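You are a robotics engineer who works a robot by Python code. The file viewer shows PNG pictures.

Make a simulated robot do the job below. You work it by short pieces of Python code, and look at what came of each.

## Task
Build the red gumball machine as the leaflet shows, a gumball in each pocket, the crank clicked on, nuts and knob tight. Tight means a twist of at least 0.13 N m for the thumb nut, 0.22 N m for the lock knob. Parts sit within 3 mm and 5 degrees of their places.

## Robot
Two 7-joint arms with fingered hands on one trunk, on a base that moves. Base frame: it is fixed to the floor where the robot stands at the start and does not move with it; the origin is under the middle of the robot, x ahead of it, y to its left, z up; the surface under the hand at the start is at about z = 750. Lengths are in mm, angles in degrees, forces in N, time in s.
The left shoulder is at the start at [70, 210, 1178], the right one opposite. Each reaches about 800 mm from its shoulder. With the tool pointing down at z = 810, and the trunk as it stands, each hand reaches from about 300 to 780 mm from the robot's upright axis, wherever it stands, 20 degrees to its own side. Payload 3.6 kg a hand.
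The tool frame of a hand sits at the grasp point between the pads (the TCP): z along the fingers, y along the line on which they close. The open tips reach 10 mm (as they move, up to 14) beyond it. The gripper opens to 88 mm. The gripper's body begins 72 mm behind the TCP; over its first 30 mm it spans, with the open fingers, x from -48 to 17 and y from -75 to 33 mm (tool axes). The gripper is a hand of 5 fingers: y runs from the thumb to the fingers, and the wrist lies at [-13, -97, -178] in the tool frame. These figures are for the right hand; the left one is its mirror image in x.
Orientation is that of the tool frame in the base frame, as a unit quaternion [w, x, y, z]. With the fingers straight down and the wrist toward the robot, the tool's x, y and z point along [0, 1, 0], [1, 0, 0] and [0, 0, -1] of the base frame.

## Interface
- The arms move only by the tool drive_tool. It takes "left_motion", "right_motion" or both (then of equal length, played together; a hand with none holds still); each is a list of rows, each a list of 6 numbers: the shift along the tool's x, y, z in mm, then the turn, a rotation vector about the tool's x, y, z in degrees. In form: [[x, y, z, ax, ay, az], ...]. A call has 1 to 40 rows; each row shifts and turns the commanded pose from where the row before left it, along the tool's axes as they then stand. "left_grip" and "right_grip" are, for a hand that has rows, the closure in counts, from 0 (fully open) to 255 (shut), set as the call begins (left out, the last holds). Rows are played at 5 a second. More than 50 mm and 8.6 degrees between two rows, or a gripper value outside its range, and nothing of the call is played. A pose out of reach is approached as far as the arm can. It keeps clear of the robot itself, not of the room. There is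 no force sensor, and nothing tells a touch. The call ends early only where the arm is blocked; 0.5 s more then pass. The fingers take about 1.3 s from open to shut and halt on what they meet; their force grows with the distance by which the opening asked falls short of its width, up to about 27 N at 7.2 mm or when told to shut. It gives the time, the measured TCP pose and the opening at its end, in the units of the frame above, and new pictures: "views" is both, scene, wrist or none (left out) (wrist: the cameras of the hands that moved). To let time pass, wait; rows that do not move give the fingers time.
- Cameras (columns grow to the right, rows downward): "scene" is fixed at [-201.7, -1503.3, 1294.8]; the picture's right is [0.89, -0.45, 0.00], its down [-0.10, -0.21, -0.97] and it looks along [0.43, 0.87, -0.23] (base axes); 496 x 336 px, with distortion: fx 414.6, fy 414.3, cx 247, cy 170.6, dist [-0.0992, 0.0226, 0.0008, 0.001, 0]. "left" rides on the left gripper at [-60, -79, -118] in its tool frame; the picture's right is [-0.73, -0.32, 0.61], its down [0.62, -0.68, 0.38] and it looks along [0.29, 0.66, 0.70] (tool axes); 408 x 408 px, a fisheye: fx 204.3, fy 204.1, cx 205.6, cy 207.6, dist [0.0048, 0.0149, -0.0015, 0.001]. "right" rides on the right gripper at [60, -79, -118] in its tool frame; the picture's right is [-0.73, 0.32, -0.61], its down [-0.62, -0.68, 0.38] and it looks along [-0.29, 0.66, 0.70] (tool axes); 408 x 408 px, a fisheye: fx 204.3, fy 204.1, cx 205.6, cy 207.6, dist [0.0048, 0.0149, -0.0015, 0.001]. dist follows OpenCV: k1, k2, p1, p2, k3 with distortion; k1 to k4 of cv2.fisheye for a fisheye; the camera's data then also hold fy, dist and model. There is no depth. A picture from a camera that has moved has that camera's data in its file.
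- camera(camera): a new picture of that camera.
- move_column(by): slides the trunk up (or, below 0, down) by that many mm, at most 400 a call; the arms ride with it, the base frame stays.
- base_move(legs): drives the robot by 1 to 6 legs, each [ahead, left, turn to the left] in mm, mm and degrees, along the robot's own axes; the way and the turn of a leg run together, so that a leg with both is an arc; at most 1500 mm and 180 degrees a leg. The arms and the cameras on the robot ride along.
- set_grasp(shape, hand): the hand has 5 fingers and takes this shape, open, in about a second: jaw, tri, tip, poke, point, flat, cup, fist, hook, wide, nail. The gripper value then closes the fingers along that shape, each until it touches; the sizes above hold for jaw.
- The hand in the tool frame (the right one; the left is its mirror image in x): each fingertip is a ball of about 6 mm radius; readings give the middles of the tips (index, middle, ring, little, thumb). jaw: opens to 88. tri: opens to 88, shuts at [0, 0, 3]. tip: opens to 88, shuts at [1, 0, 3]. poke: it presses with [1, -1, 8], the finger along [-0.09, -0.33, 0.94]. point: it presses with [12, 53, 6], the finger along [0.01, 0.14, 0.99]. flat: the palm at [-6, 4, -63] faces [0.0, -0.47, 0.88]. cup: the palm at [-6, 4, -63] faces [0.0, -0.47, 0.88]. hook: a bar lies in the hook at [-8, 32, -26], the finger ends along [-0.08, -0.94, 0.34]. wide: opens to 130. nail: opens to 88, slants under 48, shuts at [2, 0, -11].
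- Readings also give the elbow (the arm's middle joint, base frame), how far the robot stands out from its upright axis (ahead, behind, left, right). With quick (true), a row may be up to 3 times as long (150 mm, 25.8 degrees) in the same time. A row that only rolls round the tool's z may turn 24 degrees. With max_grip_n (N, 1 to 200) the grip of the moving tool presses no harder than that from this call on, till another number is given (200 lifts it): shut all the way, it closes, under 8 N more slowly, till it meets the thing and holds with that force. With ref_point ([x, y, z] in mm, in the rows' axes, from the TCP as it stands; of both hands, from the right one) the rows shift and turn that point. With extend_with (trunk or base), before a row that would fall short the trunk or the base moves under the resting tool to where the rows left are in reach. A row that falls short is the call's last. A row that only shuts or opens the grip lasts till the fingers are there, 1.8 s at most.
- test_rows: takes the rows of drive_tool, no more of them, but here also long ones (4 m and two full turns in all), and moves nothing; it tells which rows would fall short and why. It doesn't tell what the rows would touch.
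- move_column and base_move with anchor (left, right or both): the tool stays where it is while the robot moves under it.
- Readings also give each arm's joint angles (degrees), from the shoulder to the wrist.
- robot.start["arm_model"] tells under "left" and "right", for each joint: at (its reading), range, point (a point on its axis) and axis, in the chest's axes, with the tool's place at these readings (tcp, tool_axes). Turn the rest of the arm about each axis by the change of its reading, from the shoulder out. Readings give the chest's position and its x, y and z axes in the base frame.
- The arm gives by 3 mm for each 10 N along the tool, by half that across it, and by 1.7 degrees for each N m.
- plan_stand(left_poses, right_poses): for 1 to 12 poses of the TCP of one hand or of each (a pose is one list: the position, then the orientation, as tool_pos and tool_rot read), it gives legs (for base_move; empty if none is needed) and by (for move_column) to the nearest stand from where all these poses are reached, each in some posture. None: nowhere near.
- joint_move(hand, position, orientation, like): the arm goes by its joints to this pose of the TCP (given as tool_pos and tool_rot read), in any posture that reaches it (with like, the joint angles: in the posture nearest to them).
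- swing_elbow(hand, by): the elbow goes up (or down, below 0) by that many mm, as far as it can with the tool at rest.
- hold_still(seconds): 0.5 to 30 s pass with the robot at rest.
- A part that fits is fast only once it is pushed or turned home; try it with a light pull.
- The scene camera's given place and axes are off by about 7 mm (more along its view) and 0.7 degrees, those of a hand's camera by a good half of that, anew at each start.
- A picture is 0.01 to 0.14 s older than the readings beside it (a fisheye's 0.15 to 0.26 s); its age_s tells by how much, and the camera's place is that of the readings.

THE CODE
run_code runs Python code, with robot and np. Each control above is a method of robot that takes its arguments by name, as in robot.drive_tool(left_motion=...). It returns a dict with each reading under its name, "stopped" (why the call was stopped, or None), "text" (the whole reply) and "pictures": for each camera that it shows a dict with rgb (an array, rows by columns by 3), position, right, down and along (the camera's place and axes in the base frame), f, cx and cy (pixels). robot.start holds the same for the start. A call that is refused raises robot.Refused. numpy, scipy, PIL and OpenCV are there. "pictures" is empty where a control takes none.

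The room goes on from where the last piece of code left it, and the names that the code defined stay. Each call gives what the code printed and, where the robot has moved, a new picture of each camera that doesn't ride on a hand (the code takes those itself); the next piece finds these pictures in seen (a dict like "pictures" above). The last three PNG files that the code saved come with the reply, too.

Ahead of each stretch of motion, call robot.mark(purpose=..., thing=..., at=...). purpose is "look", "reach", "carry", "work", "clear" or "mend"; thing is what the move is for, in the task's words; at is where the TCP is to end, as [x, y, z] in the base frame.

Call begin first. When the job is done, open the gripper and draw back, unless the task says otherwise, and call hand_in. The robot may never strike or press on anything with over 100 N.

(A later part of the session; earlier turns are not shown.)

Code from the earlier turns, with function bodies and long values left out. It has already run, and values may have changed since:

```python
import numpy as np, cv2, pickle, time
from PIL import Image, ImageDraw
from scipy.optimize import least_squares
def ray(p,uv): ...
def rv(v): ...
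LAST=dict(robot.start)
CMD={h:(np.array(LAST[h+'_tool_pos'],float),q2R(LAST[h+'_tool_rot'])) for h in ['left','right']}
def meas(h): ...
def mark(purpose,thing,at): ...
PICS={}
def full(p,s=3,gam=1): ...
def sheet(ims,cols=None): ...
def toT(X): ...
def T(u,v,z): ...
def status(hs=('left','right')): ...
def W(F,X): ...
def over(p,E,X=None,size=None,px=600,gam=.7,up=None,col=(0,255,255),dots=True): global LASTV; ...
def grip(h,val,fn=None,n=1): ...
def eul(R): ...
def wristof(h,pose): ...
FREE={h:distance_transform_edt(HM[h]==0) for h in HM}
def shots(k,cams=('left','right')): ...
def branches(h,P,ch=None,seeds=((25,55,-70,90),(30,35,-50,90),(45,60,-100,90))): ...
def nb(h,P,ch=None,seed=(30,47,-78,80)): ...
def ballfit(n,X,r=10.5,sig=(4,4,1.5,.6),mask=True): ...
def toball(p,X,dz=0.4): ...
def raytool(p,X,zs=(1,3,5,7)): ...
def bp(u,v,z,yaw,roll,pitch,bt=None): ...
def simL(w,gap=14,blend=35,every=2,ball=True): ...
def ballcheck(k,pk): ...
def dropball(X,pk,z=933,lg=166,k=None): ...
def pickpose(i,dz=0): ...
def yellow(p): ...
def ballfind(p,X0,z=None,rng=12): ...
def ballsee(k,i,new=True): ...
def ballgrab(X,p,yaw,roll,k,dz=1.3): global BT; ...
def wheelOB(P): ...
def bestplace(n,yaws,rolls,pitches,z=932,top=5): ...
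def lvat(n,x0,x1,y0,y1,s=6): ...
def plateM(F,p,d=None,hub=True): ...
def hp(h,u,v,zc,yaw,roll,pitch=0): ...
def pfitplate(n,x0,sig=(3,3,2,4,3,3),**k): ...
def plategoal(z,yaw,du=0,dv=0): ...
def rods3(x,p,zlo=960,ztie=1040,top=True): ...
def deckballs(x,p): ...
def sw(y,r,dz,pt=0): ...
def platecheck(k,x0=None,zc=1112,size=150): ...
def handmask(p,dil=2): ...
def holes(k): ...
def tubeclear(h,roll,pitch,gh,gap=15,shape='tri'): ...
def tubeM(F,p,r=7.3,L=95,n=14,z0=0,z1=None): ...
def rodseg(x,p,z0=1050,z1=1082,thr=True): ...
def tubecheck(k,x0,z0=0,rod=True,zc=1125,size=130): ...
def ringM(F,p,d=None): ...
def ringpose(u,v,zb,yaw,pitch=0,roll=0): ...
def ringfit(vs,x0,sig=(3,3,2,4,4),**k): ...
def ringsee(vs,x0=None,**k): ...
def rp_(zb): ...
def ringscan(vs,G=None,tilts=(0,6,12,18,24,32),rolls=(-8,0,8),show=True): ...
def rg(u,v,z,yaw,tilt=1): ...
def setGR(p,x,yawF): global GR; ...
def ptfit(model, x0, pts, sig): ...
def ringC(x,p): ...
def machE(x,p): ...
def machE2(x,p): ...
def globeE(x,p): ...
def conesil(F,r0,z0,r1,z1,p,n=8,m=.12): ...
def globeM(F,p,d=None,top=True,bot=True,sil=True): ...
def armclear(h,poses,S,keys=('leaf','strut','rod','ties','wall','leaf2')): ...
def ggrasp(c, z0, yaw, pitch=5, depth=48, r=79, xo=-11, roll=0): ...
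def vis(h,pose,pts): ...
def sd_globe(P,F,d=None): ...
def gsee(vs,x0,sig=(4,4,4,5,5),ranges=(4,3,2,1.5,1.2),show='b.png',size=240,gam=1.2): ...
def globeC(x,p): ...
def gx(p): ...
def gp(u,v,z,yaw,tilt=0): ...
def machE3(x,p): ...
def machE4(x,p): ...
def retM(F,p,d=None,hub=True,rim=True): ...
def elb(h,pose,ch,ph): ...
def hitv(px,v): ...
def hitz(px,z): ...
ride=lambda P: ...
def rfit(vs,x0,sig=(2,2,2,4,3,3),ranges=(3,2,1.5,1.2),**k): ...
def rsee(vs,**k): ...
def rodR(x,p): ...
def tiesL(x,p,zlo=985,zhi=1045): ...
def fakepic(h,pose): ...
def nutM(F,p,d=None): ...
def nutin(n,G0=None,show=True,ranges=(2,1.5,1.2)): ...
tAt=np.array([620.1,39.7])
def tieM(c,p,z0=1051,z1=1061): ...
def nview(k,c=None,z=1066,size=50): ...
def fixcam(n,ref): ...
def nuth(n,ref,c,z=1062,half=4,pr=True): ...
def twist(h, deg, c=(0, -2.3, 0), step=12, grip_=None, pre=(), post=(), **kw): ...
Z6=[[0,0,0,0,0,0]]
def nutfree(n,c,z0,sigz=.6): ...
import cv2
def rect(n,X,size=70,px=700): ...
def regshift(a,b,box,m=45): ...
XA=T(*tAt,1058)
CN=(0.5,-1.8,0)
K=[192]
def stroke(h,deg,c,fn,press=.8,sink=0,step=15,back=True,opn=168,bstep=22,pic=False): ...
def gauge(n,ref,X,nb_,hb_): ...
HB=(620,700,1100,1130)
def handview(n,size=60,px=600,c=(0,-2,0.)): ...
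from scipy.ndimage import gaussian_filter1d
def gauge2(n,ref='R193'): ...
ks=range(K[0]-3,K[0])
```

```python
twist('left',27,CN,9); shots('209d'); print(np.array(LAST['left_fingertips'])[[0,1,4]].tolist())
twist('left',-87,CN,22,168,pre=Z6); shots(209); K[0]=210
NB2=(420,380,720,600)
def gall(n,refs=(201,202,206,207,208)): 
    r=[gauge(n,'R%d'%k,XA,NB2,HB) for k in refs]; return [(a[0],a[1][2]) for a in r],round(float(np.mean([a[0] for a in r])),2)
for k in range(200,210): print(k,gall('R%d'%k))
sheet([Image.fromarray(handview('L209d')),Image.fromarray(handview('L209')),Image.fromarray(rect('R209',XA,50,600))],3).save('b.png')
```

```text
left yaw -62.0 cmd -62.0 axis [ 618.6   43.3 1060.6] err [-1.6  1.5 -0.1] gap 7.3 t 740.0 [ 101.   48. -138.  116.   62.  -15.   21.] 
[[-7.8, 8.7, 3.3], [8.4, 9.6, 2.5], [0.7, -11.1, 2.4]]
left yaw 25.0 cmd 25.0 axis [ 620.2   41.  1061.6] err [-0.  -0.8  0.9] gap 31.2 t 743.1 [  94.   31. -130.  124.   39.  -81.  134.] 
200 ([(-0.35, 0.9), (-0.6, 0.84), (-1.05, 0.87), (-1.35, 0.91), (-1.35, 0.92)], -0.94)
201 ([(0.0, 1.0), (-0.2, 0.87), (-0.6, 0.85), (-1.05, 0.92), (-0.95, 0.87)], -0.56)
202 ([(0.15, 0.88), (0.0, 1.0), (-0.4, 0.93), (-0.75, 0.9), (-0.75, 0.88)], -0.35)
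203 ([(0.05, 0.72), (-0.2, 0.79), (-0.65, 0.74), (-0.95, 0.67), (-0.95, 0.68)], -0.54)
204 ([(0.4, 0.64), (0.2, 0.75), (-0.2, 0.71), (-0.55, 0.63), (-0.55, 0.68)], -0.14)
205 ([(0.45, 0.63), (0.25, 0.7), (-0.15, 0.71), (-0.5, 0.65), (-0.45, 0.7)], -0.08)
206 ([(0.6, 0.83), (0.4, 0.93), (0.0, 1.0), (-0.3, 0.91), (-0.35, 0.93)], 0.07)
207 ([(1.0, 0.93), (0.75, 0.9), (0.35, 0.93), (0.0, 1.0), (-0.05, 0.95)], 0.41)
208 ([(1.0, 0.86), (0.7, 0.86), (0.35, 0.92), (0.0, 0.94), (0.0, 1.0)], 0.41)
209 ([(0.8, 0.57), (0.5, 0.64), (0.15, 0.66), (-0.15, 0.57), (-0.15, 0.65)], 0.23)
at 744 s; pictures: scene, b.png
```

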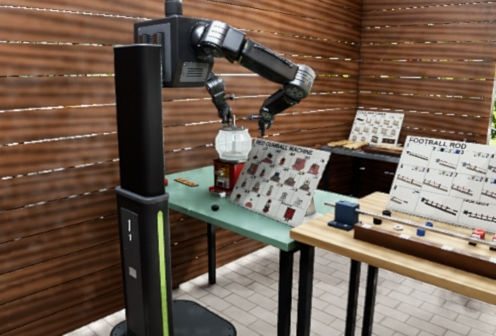

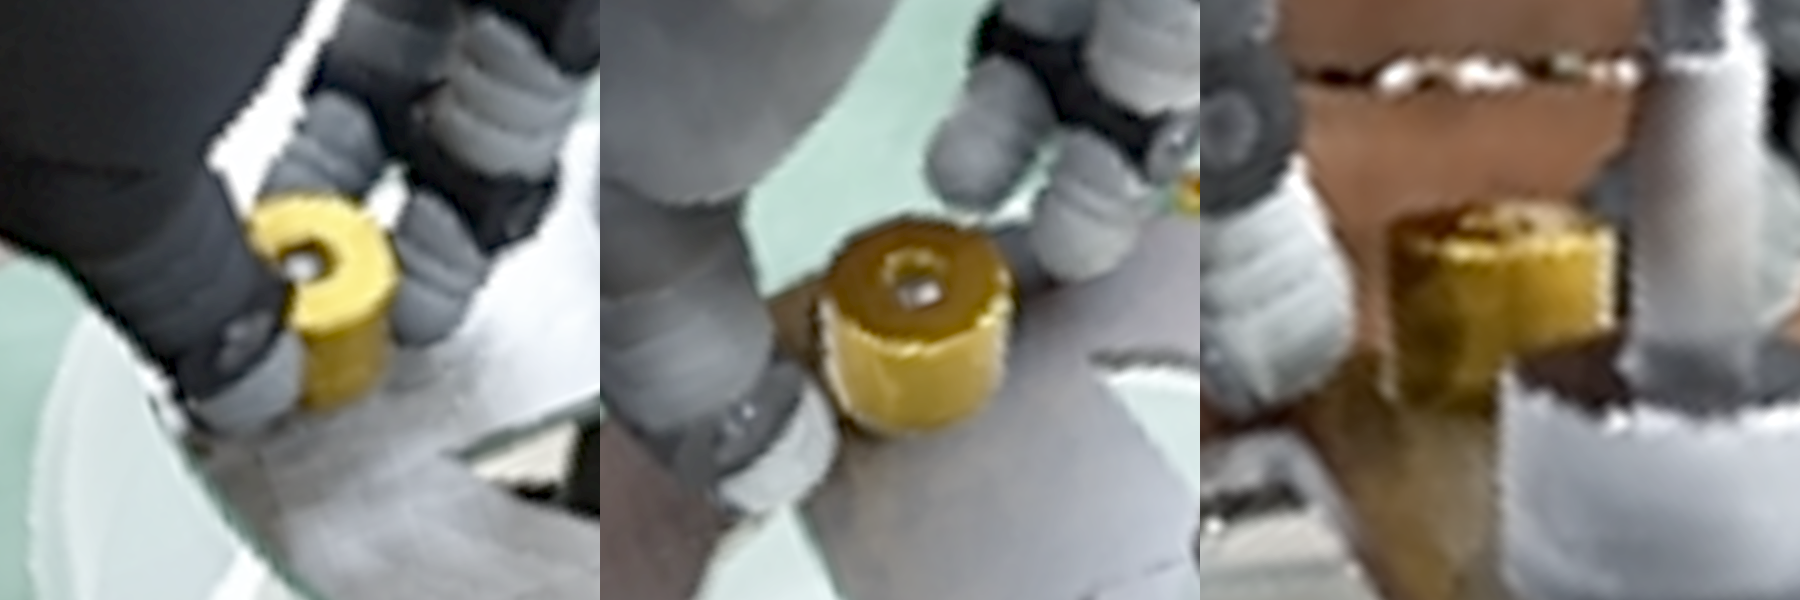

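```python
XC=T(622,-9.6,1040)
Image.fromarray(rect('R202',XC,170,1700)).save('a.png')
def shifts(n,ref='R202'):
    a,b=rect(ref,XC,170,1700),rect(n,XC,170,1700)
    B={'hub':(715,640,960,790),'tieB':(1010,770,1120,880),'holeB':(1010,920,1120,1010),'rod':(780,330,900,460),'rim':(600,1070,1000,1170),'plateB':(980,1400,1100,1500),'spacer':(730,1480,940,1640),'nut':(580,490,730,590)}
    r={k:regshift(a,b,v,30) for k,v in B.items()}; h=r['hub']
    return ' '.join('%s %4.1f %4.1f (%.2f)'%(k,(v[0]-h[0])*.1,(v[1]-h[1])*.1,v[2]) for k,v in r.items() if k!='hub')
for k in (191,194,197,200,202,203,204,205,206,207,208,209): print(k,shifts('R%d'%k))
```

```text
191 tieB  1.3  0.6 (0.96) holeB  1.3  0.1 (0.98) rod  0.1 -0.2 (0.98) rim  0.0  0.0 (0.99) plateB  1.2  0.2 (0.98) spacer  0.1 -0.2 (0.93) nut -0.6 -1.9 (0.87)
194 tieB  1.0  0.7 (0.95) holeB  0.9  0.4 (0.98) rod -0.5 -0.3 (0.95) rim -0.5  0.4 (0.99) plateB  0.8  0.5 (0.86) spacer -0.5  0.1 (0.90) nut -1.3 -1.3 (0.93)
197 tieB  0.1  0.0 (0.97) holeB  0.0 -0.1 (0.99) rod  0.1  0.1 (0.98) rim  0.3 -0.2 (0.99) plateB  0.2 -0.3 (0.99) spacer  0.3 -0.2 (0.98) nut -0.1 -0.7 (0.91)
200 tieB  0.2  0.0 (0.99) holeB  0.2  0.0 (0.98) rod  0.0 -0.1 (0.97) rim  0.0  0.1 (1.00) plateB  0.2 -0.1 (0.99) spacer  0.0 -0.4 (0.92) nut -0.4 -0.5 (0.93)
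202 tieB  0.0  0.0 (1.00) holeB  0.0  0.0 (1.00) rod  0.0  0.0 (1.00) rim  0.0  0.0 (1.00) plateB  0.0  0.0 (1.00) spacer  0.0  0.0 (1.00) nut  0.0  0.0 (1.00)
203 tieB  0.3  0.0 (0.98) holeB  0.2  0.1 (0.98) rod  0.0 -0.3 (0.97) rim -0.1  0.1 (0.99) plateB  0.2  0.0 (0.99) spacer  0.0 -0.2 (0.91) nut  0.0 -0.2 (0.90)
204 tieB  0.1  0.0 (0.99) holeB  0.1 -0.1 (0.99) rod  0.2  0.2 (0.96) rim  0.2 -0.2 (0.99) plateB  0.1 -0.4 (0.99) spacer  0.2 -0.4 (0.98) nut  0.1  0.2 (0.88)
205 tieB  0.1 -0.1 (0.99) holeB  0.1 -0.1 (0.99) rod  0.2  0.1 (0.97) rim  0.2 -0.2 (0.99) plateB  0.1 -0.3 (0.99) spacer  0.1 -0.3 (1.00) nut -0.3  0.2 (0.88)
206 tieB  0.8  0.2 (0.97) holeB  0.7  0.2 (0.99) rod  0.1 -0.2 (0.95) rim  0.2  0.4 (1.00) plateB  0.7  0.3 (0.98) spacer  0.3  0.0 (0.88) nut  0.2  0.4 (0.94)
207 tieB  0.6  0.3 (0.95) holeB  0.6  0.2 (0.99) rod  0.0 -0.3 (0.91) rim  0.3  0.4 (0.99) plateB  0.6 -0.2 (0.98) spacer  0.3  0.0 (0.88) nut -0.2  0.6 (0.92)
208 tieB  2.1  0.1 (0.92) holeB  2.0  0.1 (0.96) rod  0.3 -0.5 (0.88) rim  0.6  0.3 (0.99) plateB  1.7  0.2 (0.87) spacer  0.7 -0.2 (0.86) nut  0.9  0.5 (0.88)
209 tieB  2.2  0.4 (0.91) holeB  2.1  0.4 (0.95) rod  0.4 -0.2 (0.81) rim  0.8  0.7 (0.99) plateB  1.9  0.4 (0.85) spacer  0.8  0.1 (0.88) nut -0.6  0.5 (0.78)
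at 744 s; pictures: a.png
```

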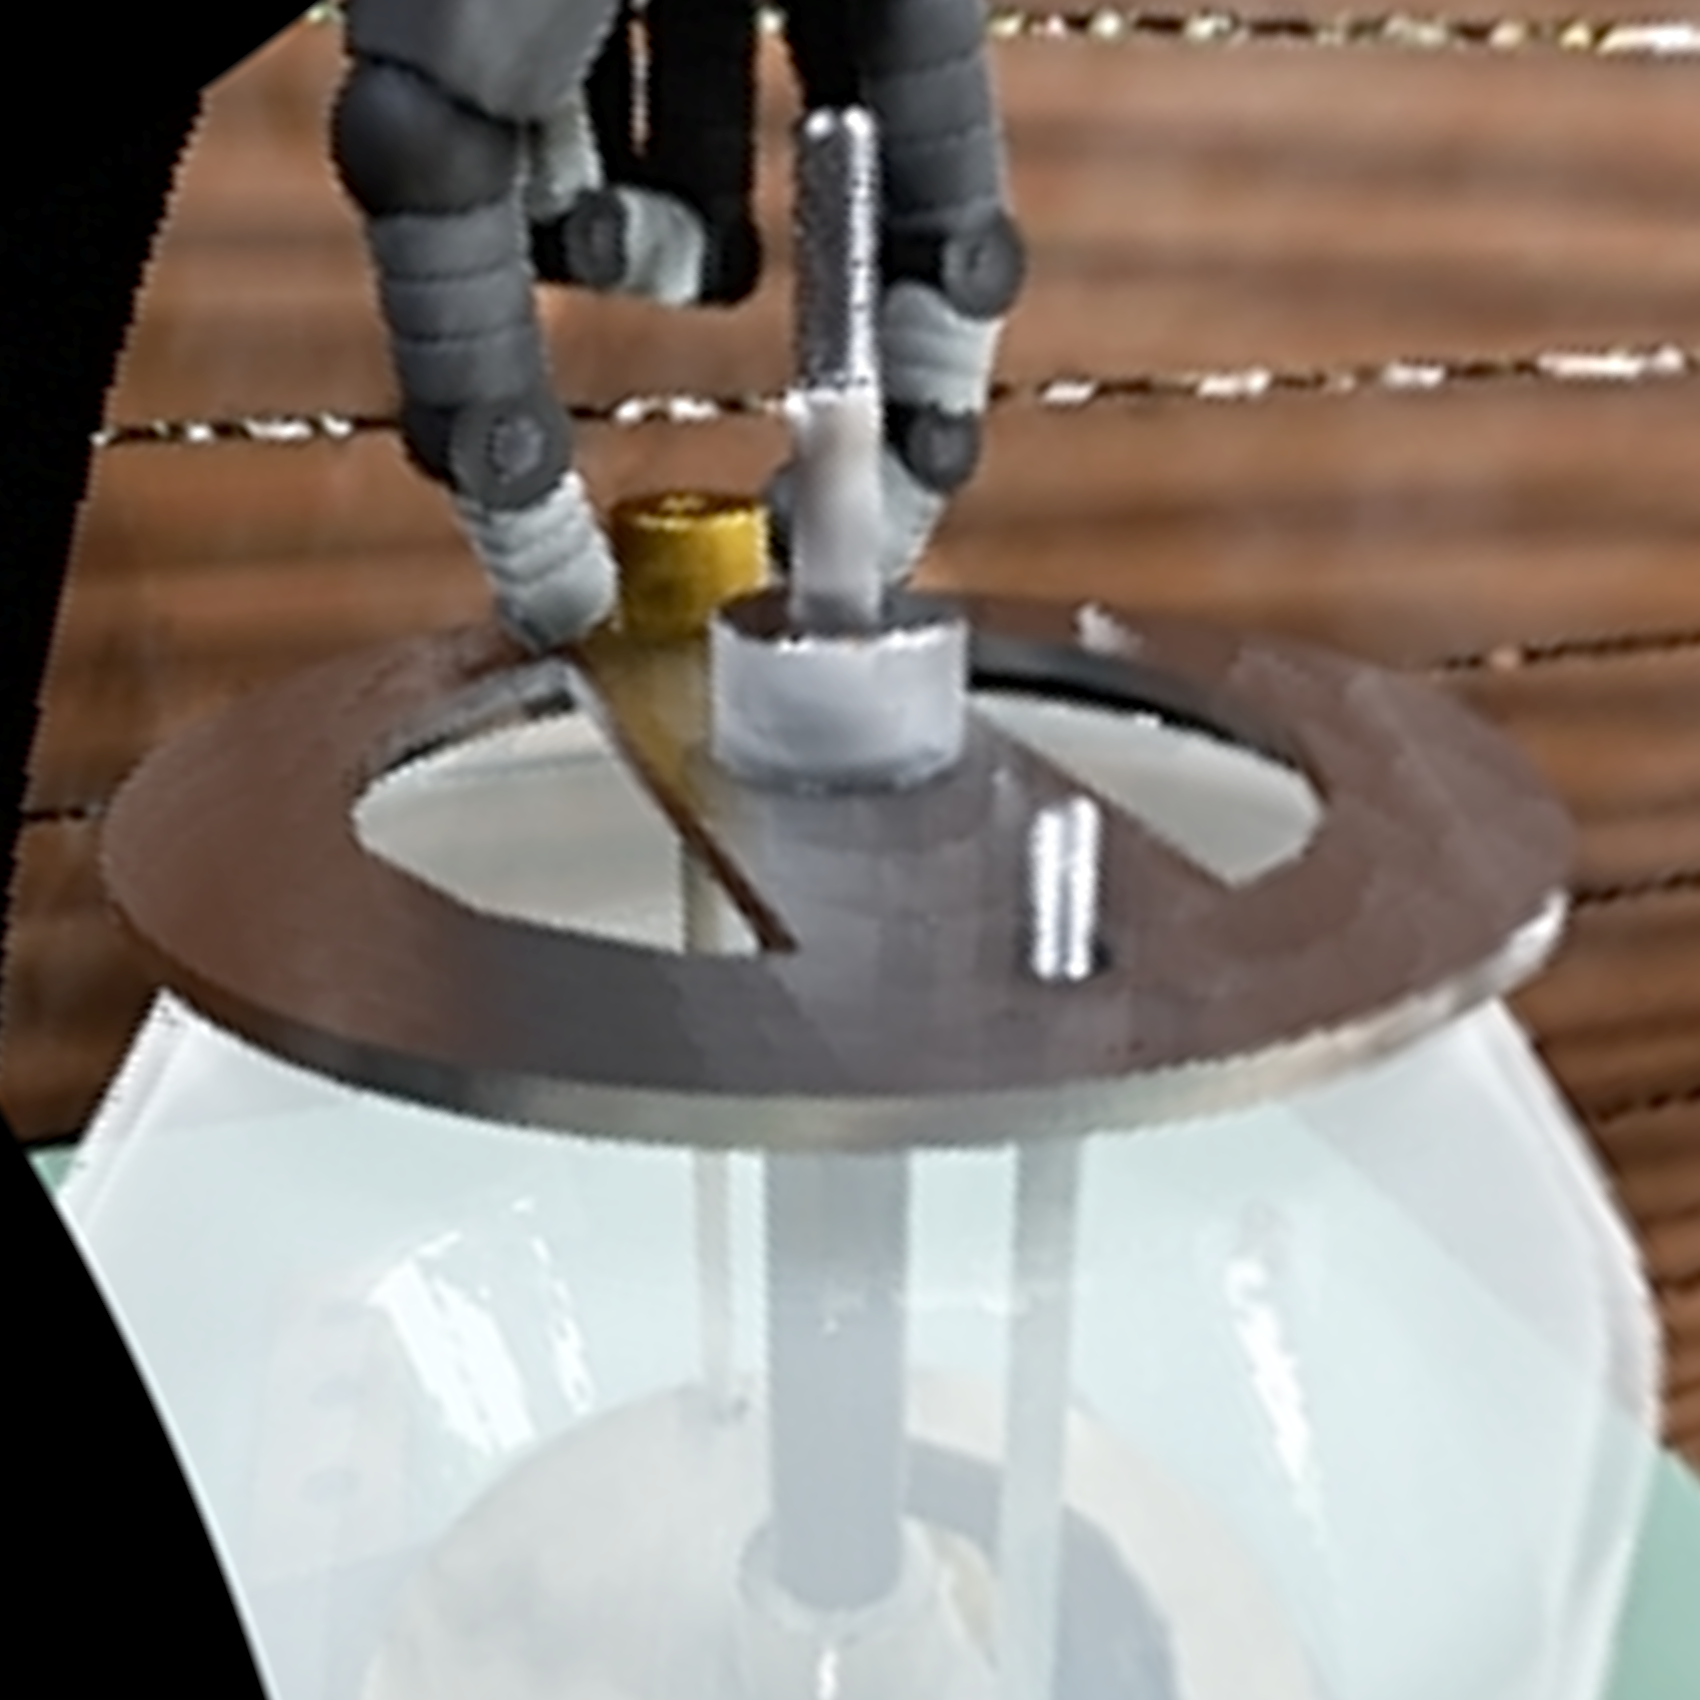

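```python
xn,g=nutfree('L209',[620,41],1049.8)
d=[round(float(.6*(g[0]-.4)),2),round(float(.6*(g[1]+1.5)),2),.3,0,0,0]; print(d)
def stroke2(h,deg,c,fn,shift=None,step=17.5,sink=.1,opn=168):
    rows=([shift] if shift else [])
    if rows: twist(h,0.001,c,pre=rows[:0]+rows) if False else None
    twist(h,deg,c,step,255,pre=Z6,max_grip_n=fn); e=(eul(meas(h)[1])[0]-eul(CMD[h][1])[0]); tp=np.array(LAST[h+'_fingertips'])[[0,1,4]]
    print('   lag %.2f'%e,'drag %.1f'%(tp[:2,0].mean()-tp[2,0]),tp.tolist()); shots('%dc'%K[0])
    twist(h,-deg,c,22,opn,pre=Z6+([shift] if shift else [[0,0,sink,0,0,0]] if sink else [])); shots(K[0]); K[0]+=1
    return e
for i in range(4):
    e=stroke2('left',87,CN,14,shift=([-d[1],d[0],.3,0,0,0] if False else None),sink=.2); print('GAUGE',gall('R%d'%(K[0]-1)))
    if e>.35: break
ks=range(K[0]-min(i+1,3),K[0])
sheet([Image.fromarray(rect('R%d'%k,XA,50,600)) for k in ks]+[Image.fromarray(handview('L%dc'%k)) for k in ks],len(ks)).save('b.png')
```

```text
nut [ 620.4   40.1 1049.6] in tool [ 0.1 -0.8 11.6]
[-0.2, 0.4, 0.3, 0, 0, 0]
left yaw -61.9 cmd -62.0 axis [ 619.3   43.1 1059.6] err [-0.9  1.3 -1.1] gap 6.7 t 746.2 [ 100.   48. -136.  116.   63.  -16.   20.] 
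   lag 0.15 drag 4.9 [[-8.2, 4.7, 3.3], [7.6, 9.6, 3.2], [-5.2, -7.5, 1.0]]
left yaw 25.1 cmd 25.0 axis [ 619.2   40.1 1061.7] err [-1.1 -1.7  1.2] gap 30.0 t 749.3 [  94.   31. -129.  124.   39.  -81.  134.] 
GAUGE ([(-2.1, 0.55), (-2.15, 0.66), (0.35, 0.57), (-0.05, 0.47), (0.0, 0.56)], -0.79)
left yaw -62.0 cmd -62.0 axis [ 619.3   42.5 1060.2] err [-1.   0.7 -0.3] gap 7.2 t 752.9 [ 100.   48. -136.  116.   63.  -16.   20.] 
   lag 0.04 drag 9.4 [[-6.7, 7.6, 2.5], [9.4, 9.5, 3.5], [-8.1, -6.9, 1.3]]
left yaw 25.0 cmd 25.0 axis [ 617.7   40.3 1062. ] err [-2.6 -1.5  1.7] gap 29.4 t 756.6 [  94.   30. -130.  124.   39.  -81.  135.] 
GAUGE ([(1.5, 0.87), (1.2, 0.86), (0.75, 0.93), (0.45, 0.95), (0.45, 0.95)], 0.87)
left yaw -61.7 cmd -62.0 axis [ 620.7   44.2 1060.5] err [0.4 2.4 0.2] gap 7.4 t 759.8 [ 100.   49. -136.  116.   62.  -16.   20.] 
   lag 0.30 drag 5.1 [[-6.9, 9.2, 3.6], [7.9, 6.2, 1.6], [-4.6, -8.1, 1.5]]
left yaw 25.1 cmd 25.0 axis [ 617.7   40.  1063. ] err [-2.6 -1.8  2.9] gap 28.0 t 763.2 [  94.   31. -130.  124.   39.  -81.  135.] 
GAUGE ([(0.75, 0.67), (0.45, 0.68), (0.1, 0.74), (-0.25, 0.7), (-0.15, 0.76)], 0.18)
left yaw -62.1 cmd -62.0 axis [ 619.5   42.6 1061. ] err [-0.8  0.8  0.9] gap 3.7 t 766.4 [ 100.   49. -136.  116.   61.  -16.   21.] 
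   lag -0.11 drag 10.1 [[-7.2, 9.1, 3.8], [7.8, 0.2, 0.1], [-9.8, -4.7, 1.1]]
left yaw 24.9 cmd 25.0 axis [ 618.9   39.6 1061.9] err [-1.4 -2.2  2. ] gap 29.3 t 769.9 [  95.   31. -130.  124.   39.  -81.  134.] 
GAUGE ([(1.1, 0.91), (0.9, 0.84), (0.5, 0.87), (0.15, 0.94), (0.2, 0.92)], 0.57)
at 770 s; pictures: scene, b.png
```

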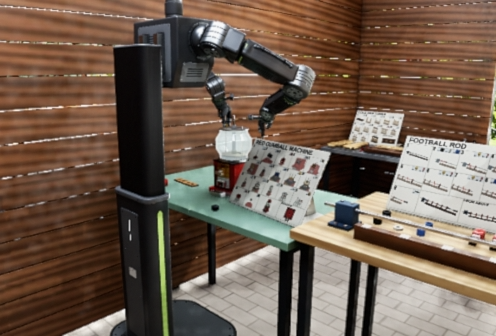

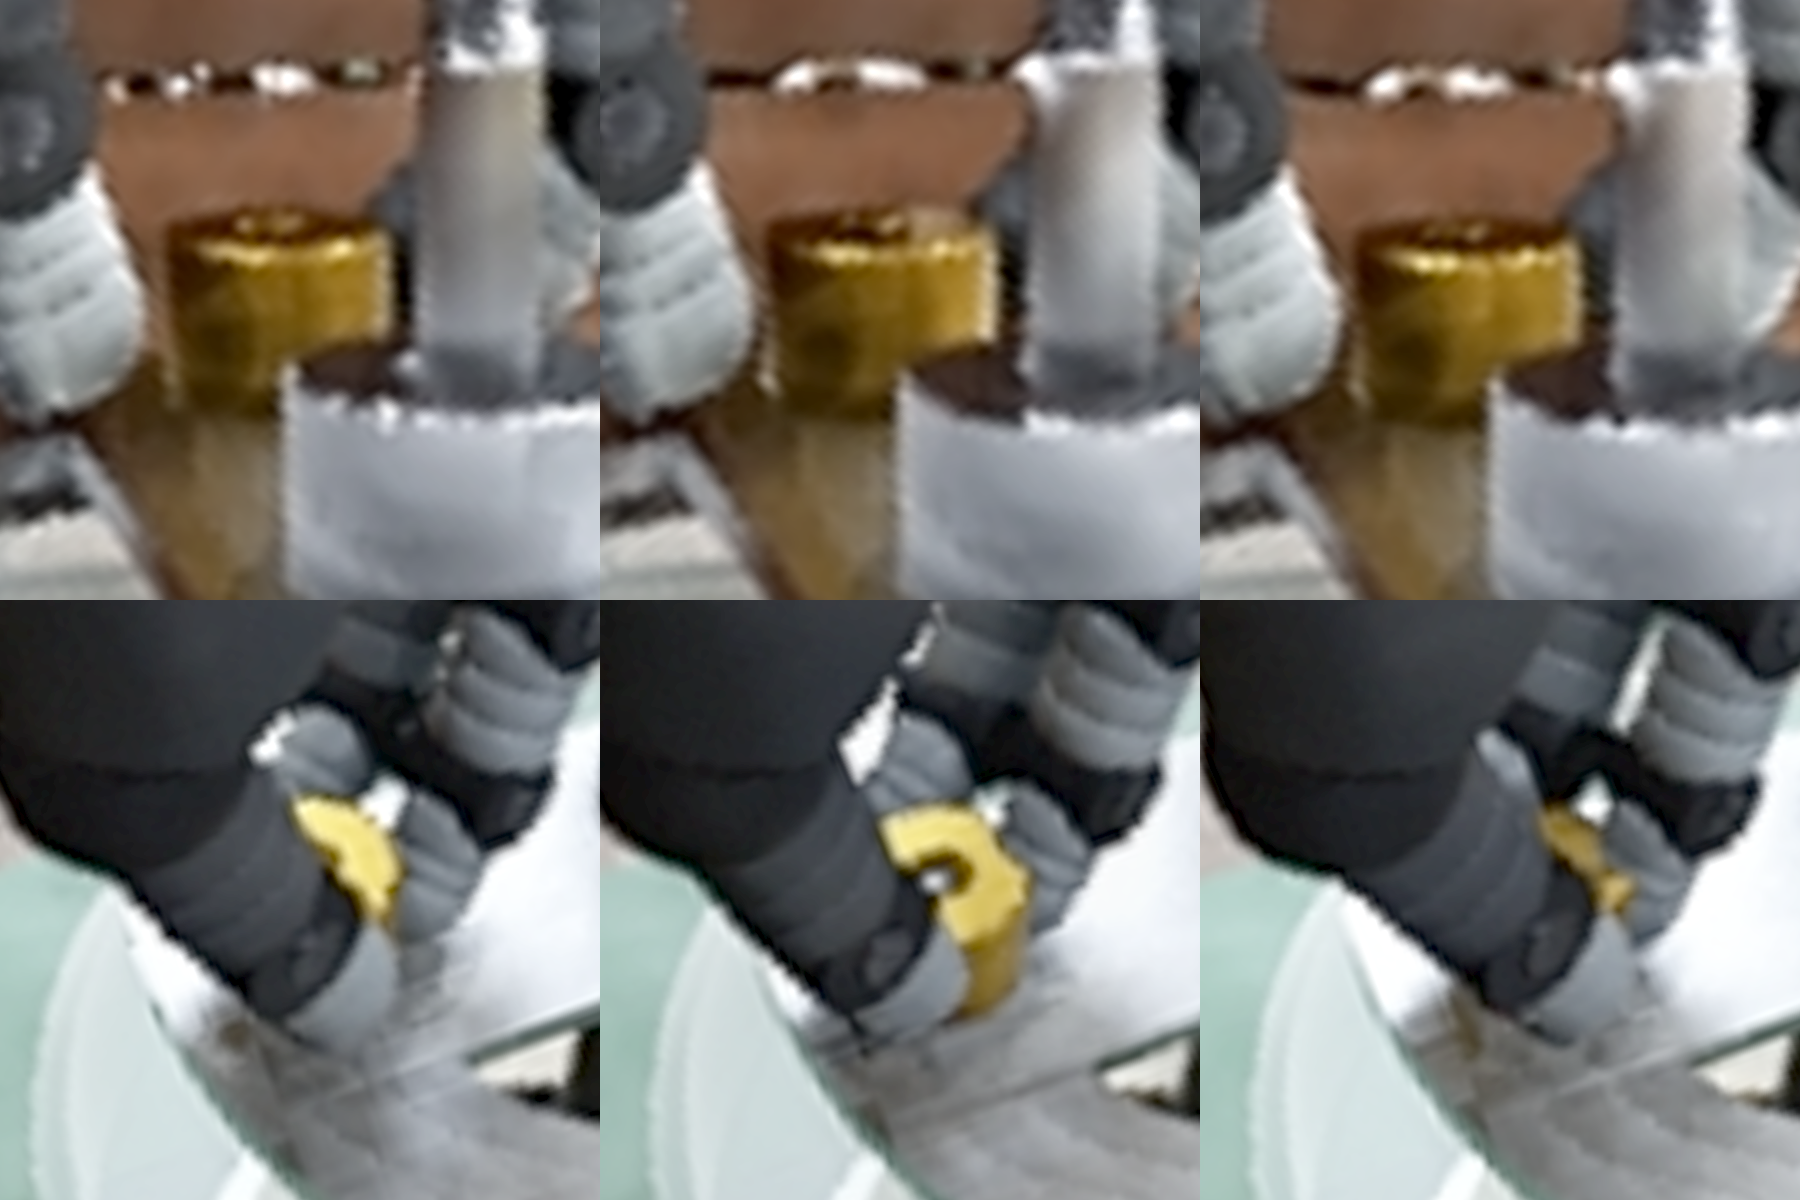

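```python
def camrot(a,b,zmin=-.45):
    A,B=PICS[a],PICS[b]; h=A['cam']; g=lambda p:cv2.GaussianBlur(cv2.cvtColor(np.ascontiguousarray(p['rgb']),cv2.COLOR_RGB2GRAY),(0,0),.8)
    ga,gb=g(A),g(B); m=(FREE[h]>14).astype(np.uint8)
    pts=cv2.goodFeaturesToTrack(ga,600,.01,5,mask=m)
    q,st,er=cv2.calcOpticalFlowPyrLK(ga,gb,pts,None,winSize=(15,15),maxLevel=2,criteria=(3,50,.001)); pts,q=pts[st[:,0]==1,0],q[st[:,0]==1,0]
    ra=np.array([ray(A,x.astype(float)) for x in pts]); rb=np.array([ray(A,x.astype(float)) for x in q]); ra/=np.linalg.norm(ra,axis=1)[:,None]; rb/=np.linalg.norm(rb,axis=1)[:,None]
    # rough depths: floor, wall, table, machine
    o=A['position']; oT=toT(o); dT=np.array([toT(r) for r in ra]); D=np.full(len(ra),4000.)
    with np.errstate(all='ignore'):
        for t in (np.where(dT[:,2]<0,-oT[2]/dT[:,2],1e9),np.where(dT[:,1]>0,(532-oT[1])/dT[:,1],1e9)): D=np.minimum(D,t)
        t=np.where(dT[:,2]<0,(751-oT[2])/dT[:,2],1e9); X=oT+dT*t[:,None]; D=np.where((X[:,0]>305)&(X[:,0]<905)&(X[:,1]>-1800)&(X[:,1]<470),t,D)
    oh='right' if h=='left' else 'left'; ok=np.ones(len(ra),bool)
    for c_,r_ in [(T(622,-9.6,1000),105),(T(622,-9.6,850),125),(T(622,-9.6,1080),40),(CMD[oh][0],70),(W(CMD[oh],[0,-50,-110.]),120),(wristof(oh,CMD[oh]),130),(T(*LAST_elb(oh)),150),((T(*LAST_elb(oh))+wristof(oh,CMD[oh]))/2,110),(T(550,-250,880),230)]:
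        v=c_-o; ok&=~((np.linalg.norm(np.cross(ra,v),axis=1)<r_)&(ra@v>0))
    ra,rb,D=ra[ok],rb[ok],D[ok]
    def f(x):
        X=ra*D[:,None]-x[3:]; X/=np.linalg.norm(X,axis=1)[:,None]; return np.r_[((X@rv(x[:3])-rb)*204/.1).ravel(),x[3:]/3]
    s=least_squares(f,np.zeros(6),loss='cauchy'); sd=np.sqrt(np.diag(np.linalg.inv(s.jac.T@s.jac)))
    return toT(s.x[:3]).round(3),toT(s.x[3:]).round(1),len(ra),round(float(sd[2]),3)
LAST_elb=lambda h:toT(np.array(LAST[h+'_elbow'])) if h+'_elbow' in LAST else None
print([k for k in LAST if 'elbow' in k])
for n in ['203c','205c','206c','207c','208c','209d','210c','211c','212c','213c']:
    r=camrot('L204c','L'+n); print(n,'%.3f %.3f %.3f'%tuple(r[0]),r[1:],'read %.2f'%eul(PICS['L'+n]['tool'][1])[0])
```

```text
['left_elbow', 'right_elbow']
203c -0.106 0.214 -0.074 (array([ 0.4, -0.1,  0.1]), 95, 0.006) read -62.11
205c 0.100 0.198 -0.179 (array([-0.3,  0.1, -0.7]), 95, 0.007) read -62.22
206c -0.323 0.237 0.035 (array([0.2, 0.4, 0.4]), 95, 0.007) read -62.06
207c -0.097 0.520 0.133 (array([ 0.3, -0.1,  0.8]), 95, 0.007) read -61.85
208c 0.064 0.144 -0.308 (array([-1.2,  0.5, -3.2]), 95, 0.009) read -62.32
209d -0.082 0.155 0.002 (array([ 0. ,  2.2, -2.6]), 95, 0.008) read -61.96
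210c -0.111 0.168 0.203 (array([ 0.4,  1.5, -2.9]), 95, 0.007) read -61.85
211c 0.056 0.059 0.013 (array([ 0.3,  1.8, -4.1]), 95, 0.007) read -61.96
212c -0.133 0.031 0.261 (array([ 0.9,  1.9, -0.7]), 95, 0.007) read -61.70
213c -0.139 -0.343 -0.084 (array([ 0.4,  3.5, -3.4]), 95, 0.009) read -62.21
at 770 s; pictures: none, as the robot has not moved
```

```python
import inspect
status()
print(K, CN)
print(LAST.keys())
```

```text
left T [ 620.9   39.7 1062.3] errT [-1.2 -2.4  2.4] rerr [ 0.1 -0.1 -0.3] gap 29.3 
   q [94.9, 30.6, -130.0, 124.3, 39.3, -80.9, 134.3] elbowT [ 528.   254.8 1405.2]
right T [ 696.6 -113.7 1026. ] errT [ 0.3 -1.3  1.1] rerr [-0.1 -0.3  0. ] gap 38.4 
   q [58.8, 39.3, -95.7, 100.1, 6.7, -20.9, 61.6] elbowT [ 467.7 -476.7 1267.3]
t 770.4 chestT [ 187.3  -96.9 1401.1] stopped None
[214] (0.5, -1.8, 0)
dict_keys(['stopped', 'text', 't', 'left_tool_pos', 'left_tool_rot', 'left_finger_gap', 'left_shape', 'left_fingertips', 'left_joint angles', 'left_elbow', 'right_tool_pos', 'right_tool_rot', 'right_finger_gap', 'right_shape', 'right_fingertips', 'right_joint angles', 'right_elbow', 'trunk travel left (down, up)', 'robot x, y, heading', 'stands out', 'chest position', 'chest axes', 'pictures', 'arm_model', "right joints allow a turn about the tool's z of", 'right hand out of reach, approached as far as the arm can', "left joints allow a turn about the tool's z of", 'stopped in row 4 (left hand)'])
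at 770 s; pictures: none, as the robot has not moved
```

```python
print(sorted([k for k in PICS if k[1:4] in ('210','211','212','213','209')]))
print(LAST['left_fingertips'], LAST['text'][:1500])
full(PICS['L213'],2)
```

```text
['L209', 'L209a', 'L209b', 'L209c', 'L209d', 'L210', 'L210c', 'L211', 'L211c', 'L212', 'L212c', 'L213', 'L213c', 'R209', 'R209a', 'R209b', 'R209c', 'R209d', 'R210', 'R210c', 'R211', 'R211c', 'R212', 'R212c', 'R213', 'R213c']
[[-7.0, 19.7, 4.9], [6.8, 21.3, 3.5], [20.4, -6.0, -46.1], [30.8, -6.9, -52.0], [-0.9, -22.0, 2.3]] t: 770.4
left_tool_pos: [572.0, 244.7, 1062.3]
left_tool_rot: [0.0, 0.389, 0.921, 0.001]
left_finger_gap: 29.3
left_shape: tri
left_fingertips: [[-7.0, 19.7, 4.9], [6.8, 21.3, 3.5], [20.4, -6.0, -46.1], [30.8, -6.9, -52.0], [-0.9, -22.0, 2.3]]
left_joint angles: [94.9, 30.6, -130.0, 124.3, 39.3, -80.9, 134.3]
left_elbow: [412.7, 416.4, 1405.2]
right_tool_pos: [694.6, 125.3, 1026.0]
right_tool_rot: [0.04, 0.191, 0.963, 0.188]
right_finger_gap: 38.4
right_shape: tri
right_fingertips: [[7.5, 24.7, 3.3], [-7.4, 24.5, 2.8], [-21.1, -5.7, -46.0], [-30.1, -6.5, -51.4], [-0.1, -25.3, 1.1]]
right_joint angles: [58.8, 39.3, -95.7, 100.1, 6.7, -20.9, 61.6]
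right_elbow: [600.0, -293.2, 1267.3]
trunk travel left (down, up): [-939.0, 1.0]
robot x, y, heading: [202.8, -30.9, 19.7]
stands out: [552.0, 267.0, 421.0, 449.0]
chest position: [208.9, -28.8, 1401.1]
chest axes: [[0.9423, 0.3348, -0.003], [-0.3348, 0.9423, 0.0004], [0.0029, 0.0006, 1.0]]
at 770 s; pictures: none, as the robot has not moved
```

```python
ims=[over(n,[],X=T(*tAt,1058),px=460,size=70,gam=.9) for n in ('L210c','L211c','L212c','L213c','R210c','R211c','R212c','R213c','L213','R213','L212','R212')]
sheet(ims,4).save('a.png')
sheet([PICS['L213']['rgb'],PICS['R213']['rgb']]).resize((1632,816),Image.LANCZOS).save('b.png')
```

```text
at 770 s; pictures: a.png, b.png
```

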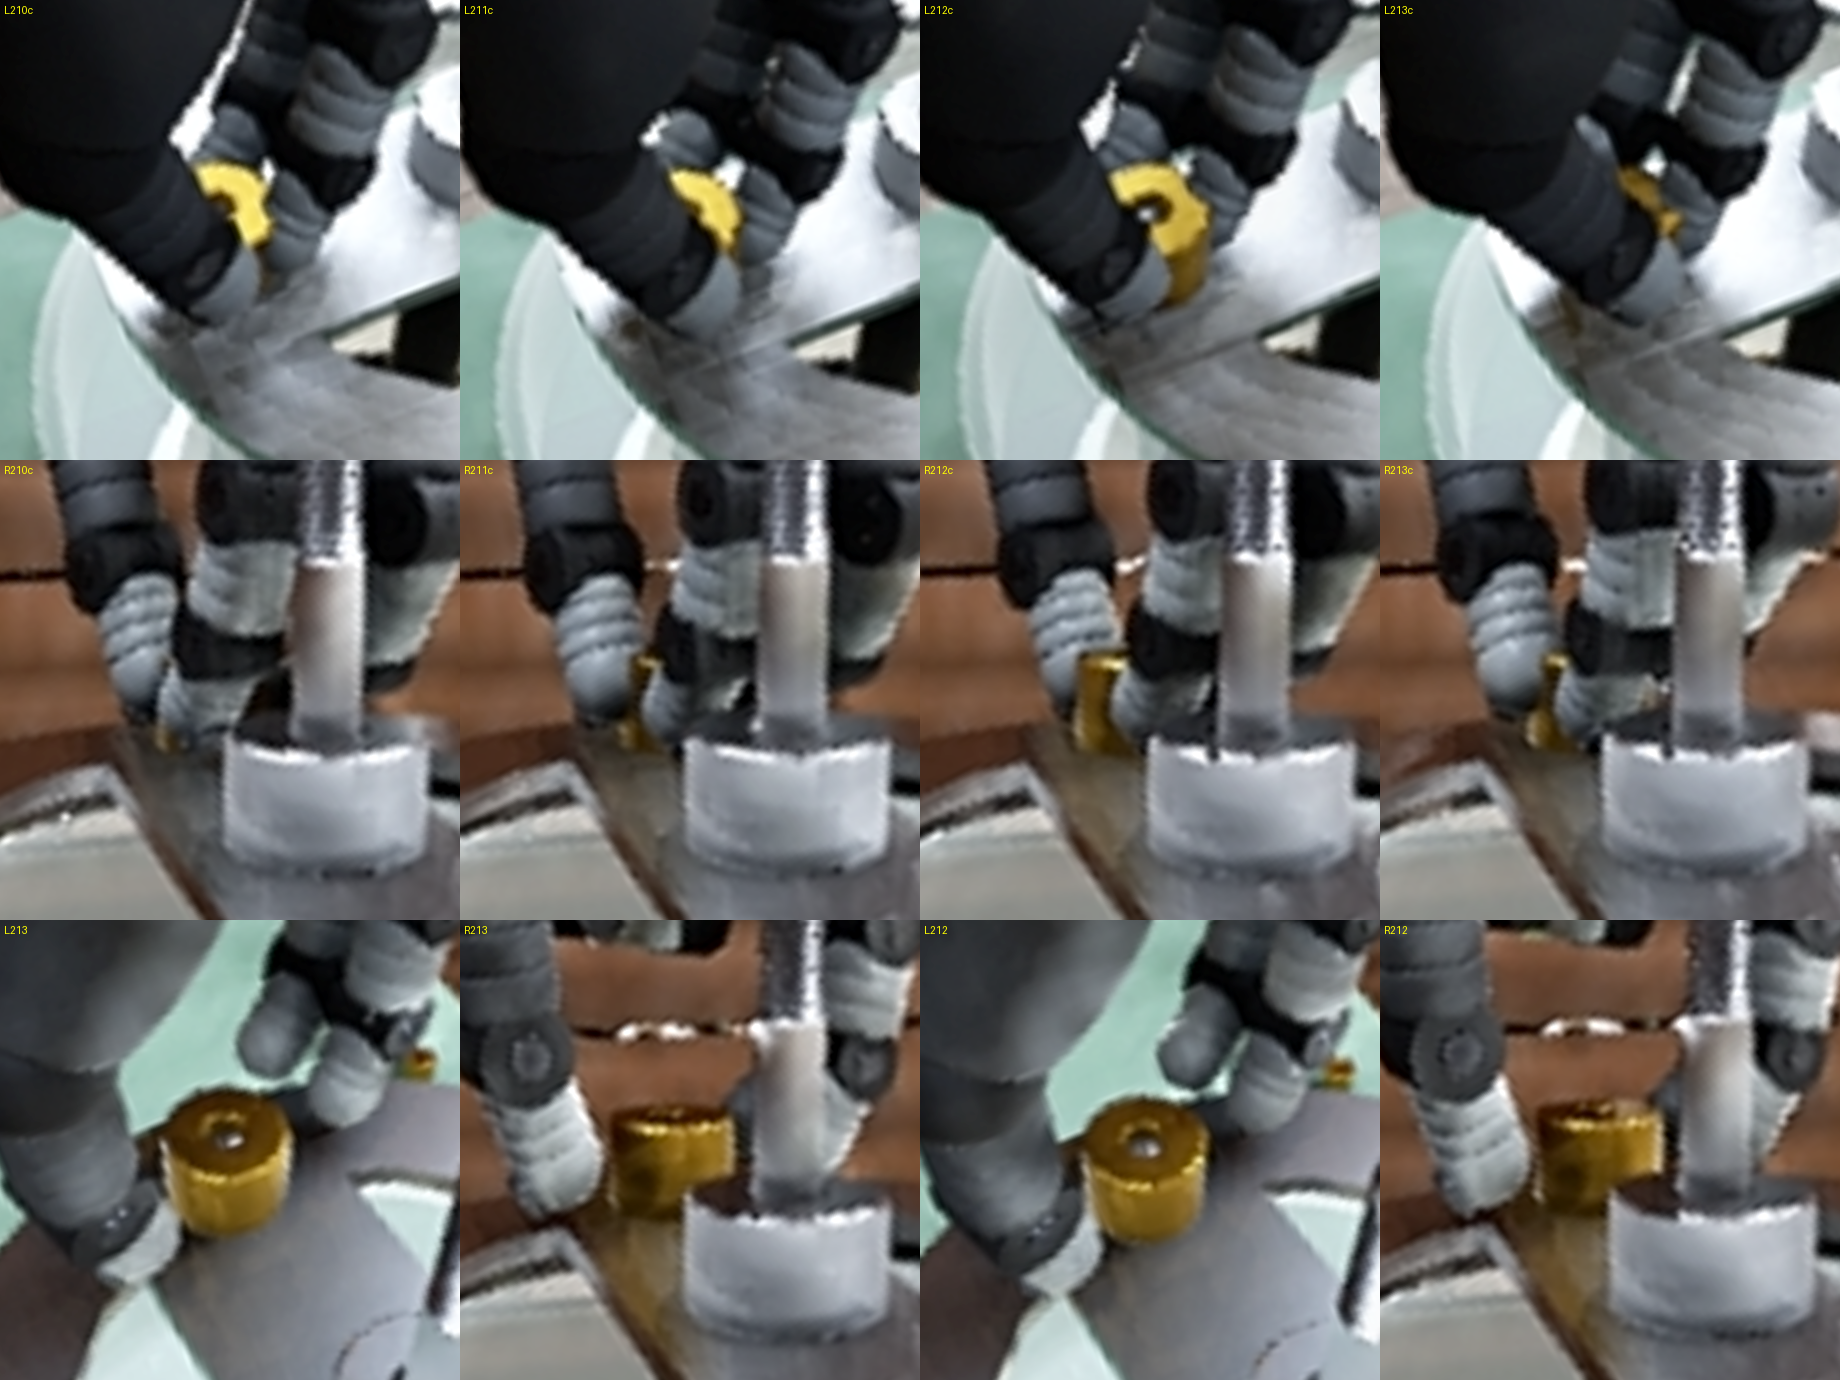

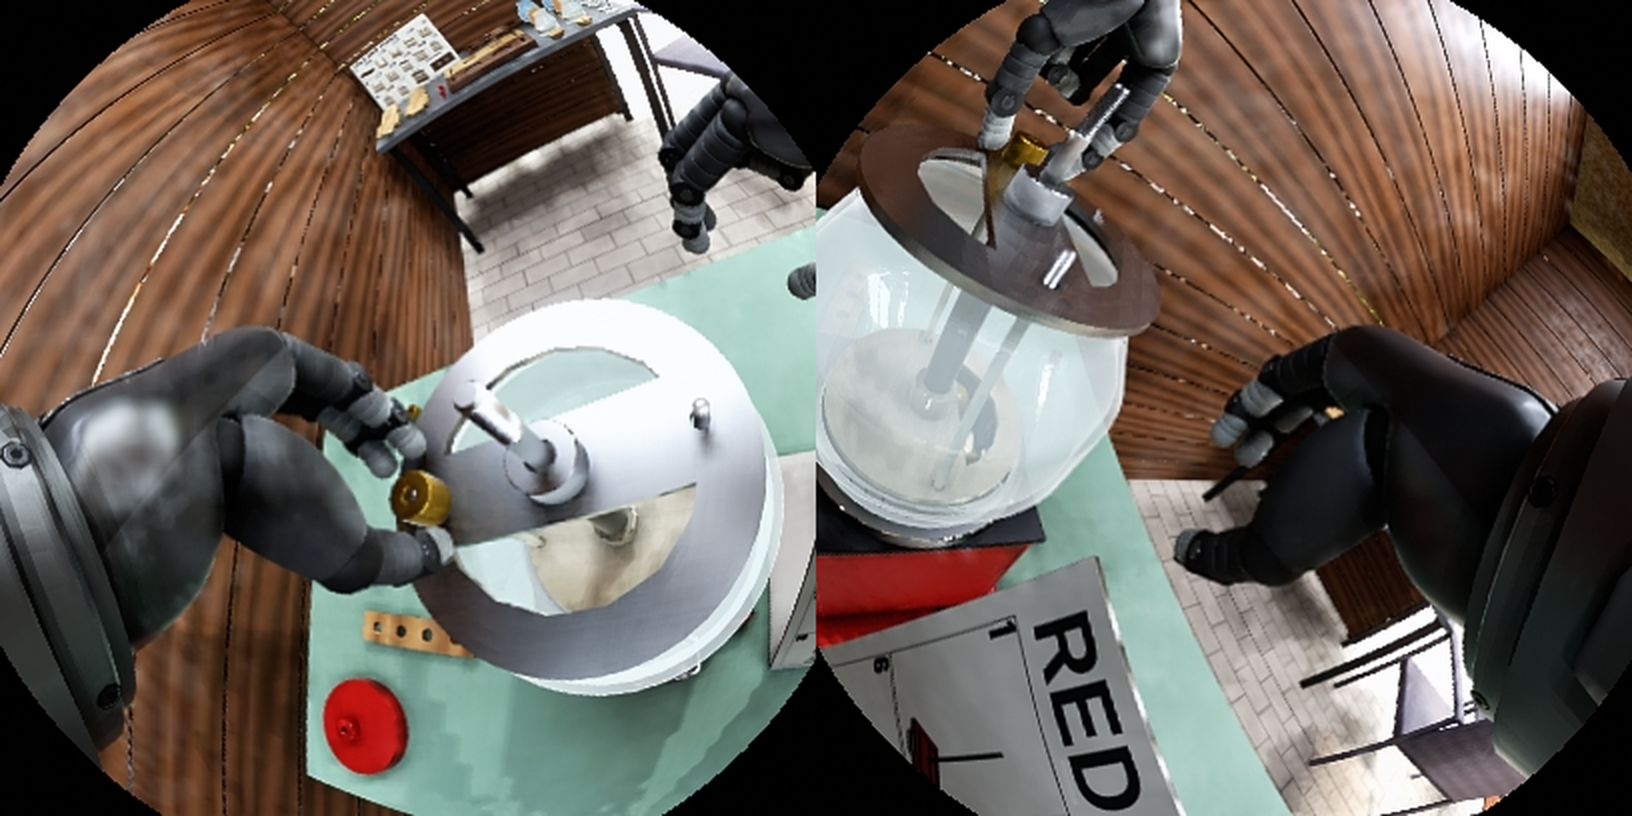

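```python
h='left'
mark('work','thumb nut',CMD[h][0])
twist(h,42,CN,10.5,255,pre=Z6,max_grip_n=20); tp=np.array(LAST[h+'_fingertips'])[[0,1,4]]; print(tp.tolist(),'drag %.1f'%(tp[:2,0].mean()-tp[2,0]))
shots('214c'); y1=eul(meas(h)[1])[0]
ims=[over(n,[],X=T(*tAt,1058),px=900,size=70,gam=.9) for n in ('L214c','R214c')]
sheet(ims).save('a.png')
```

```text
left yaw -16.7 cmd -17.0 axis [ 621.1   43.9 1060.9] err [0.8 2.1 1. ] gap 3.1 t 772.7 [  93.   46. -130.  127.   22.  -54.   95.] 
[[-11.6, 6.4, 4.3], [6.6, 3.6, 2.3], [-8.7, -11.8, 2.1]] drag 6.2
at 773 s; pictures: scene, a.png
```

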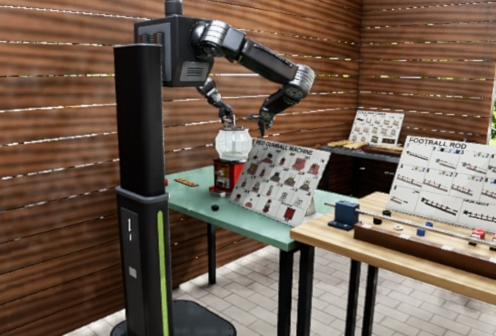

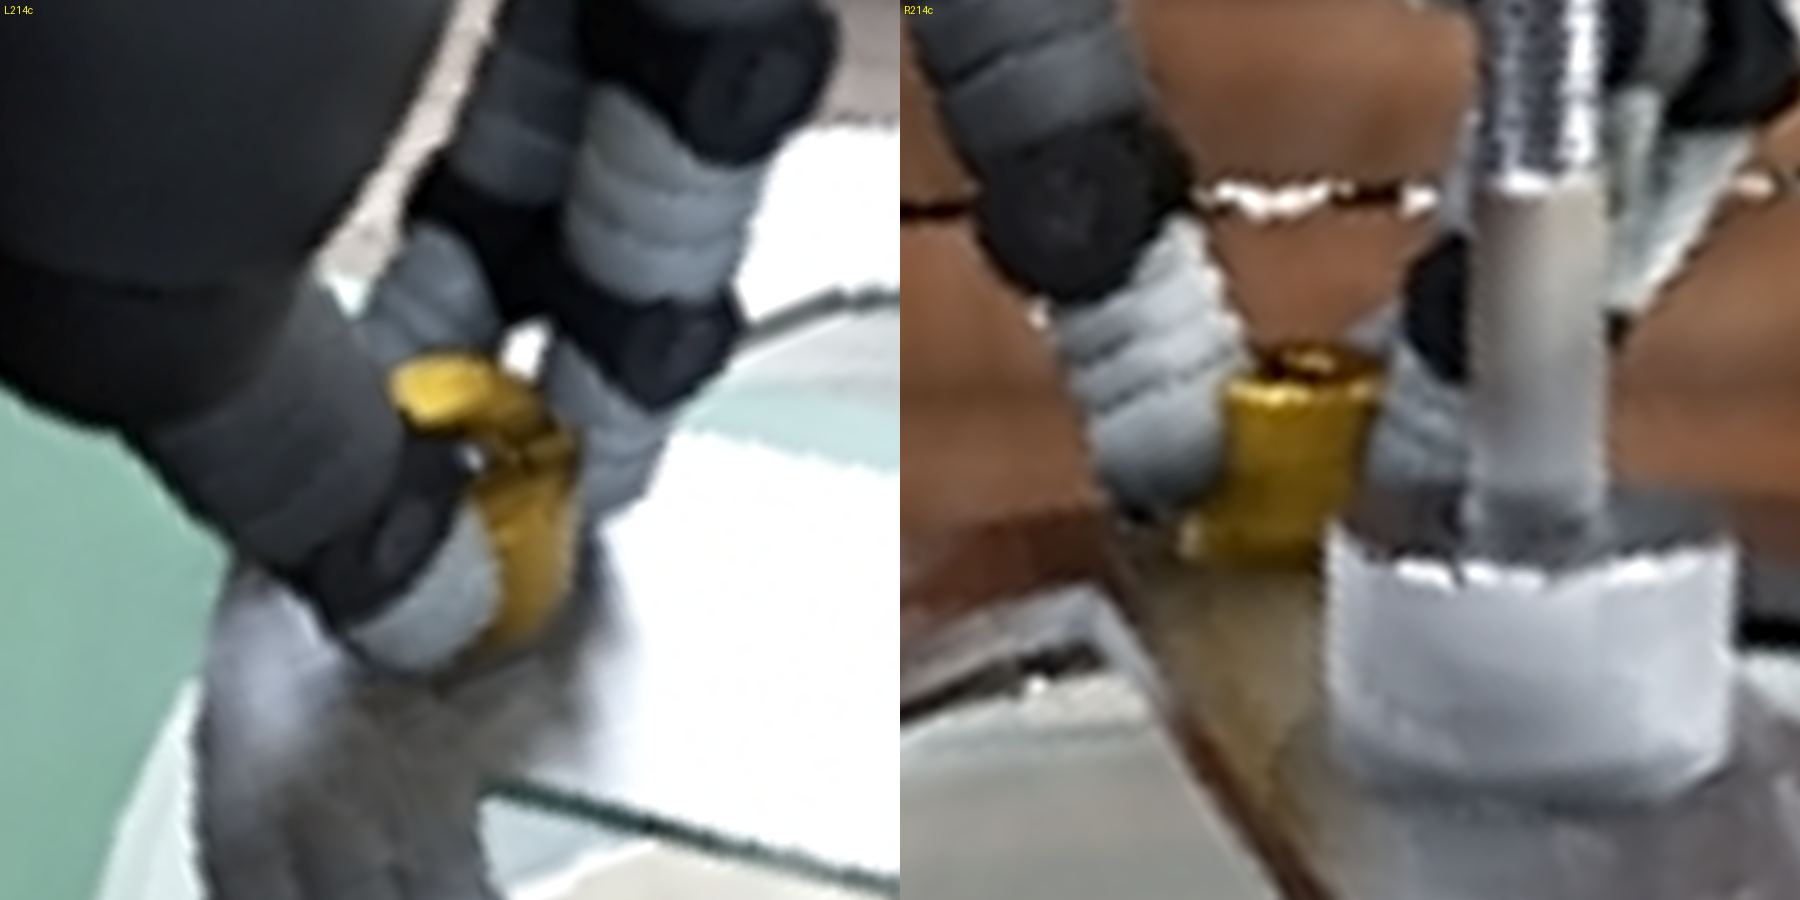

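```python
grip(h,168,n=1); shots(214); K[0]=215
print(y1,eul(meas(h)[1])[0],toT(meas(h)[0]))
print(camrot('L214c','L214'))
ims=[over(n,[],X=T(*tAt,1058),px=900,size=70,gam=.9) for n in ('L214','R214')]
sheet(ims).save('a.png')
```

```text
left gap 29.6 [[-6.0, 20.7, 4.1], [6.9, 20.6, 4.2], [21.3, -6.0, -47.6], [29.5, -7.5, -52.8], [-0.2, -21.9, 2.6]] T [ 620.3   40.6 1061.2] t 775.7 None
-16.906494751534208 -16.907197204328867 [ 620.    41.  1060.7]
(array([-0.3,  0.3, -0.1]), array([-1.7, -2.3, -0.3]), 205, 0.011)
at 776 s; pictures: scene, a.png
```

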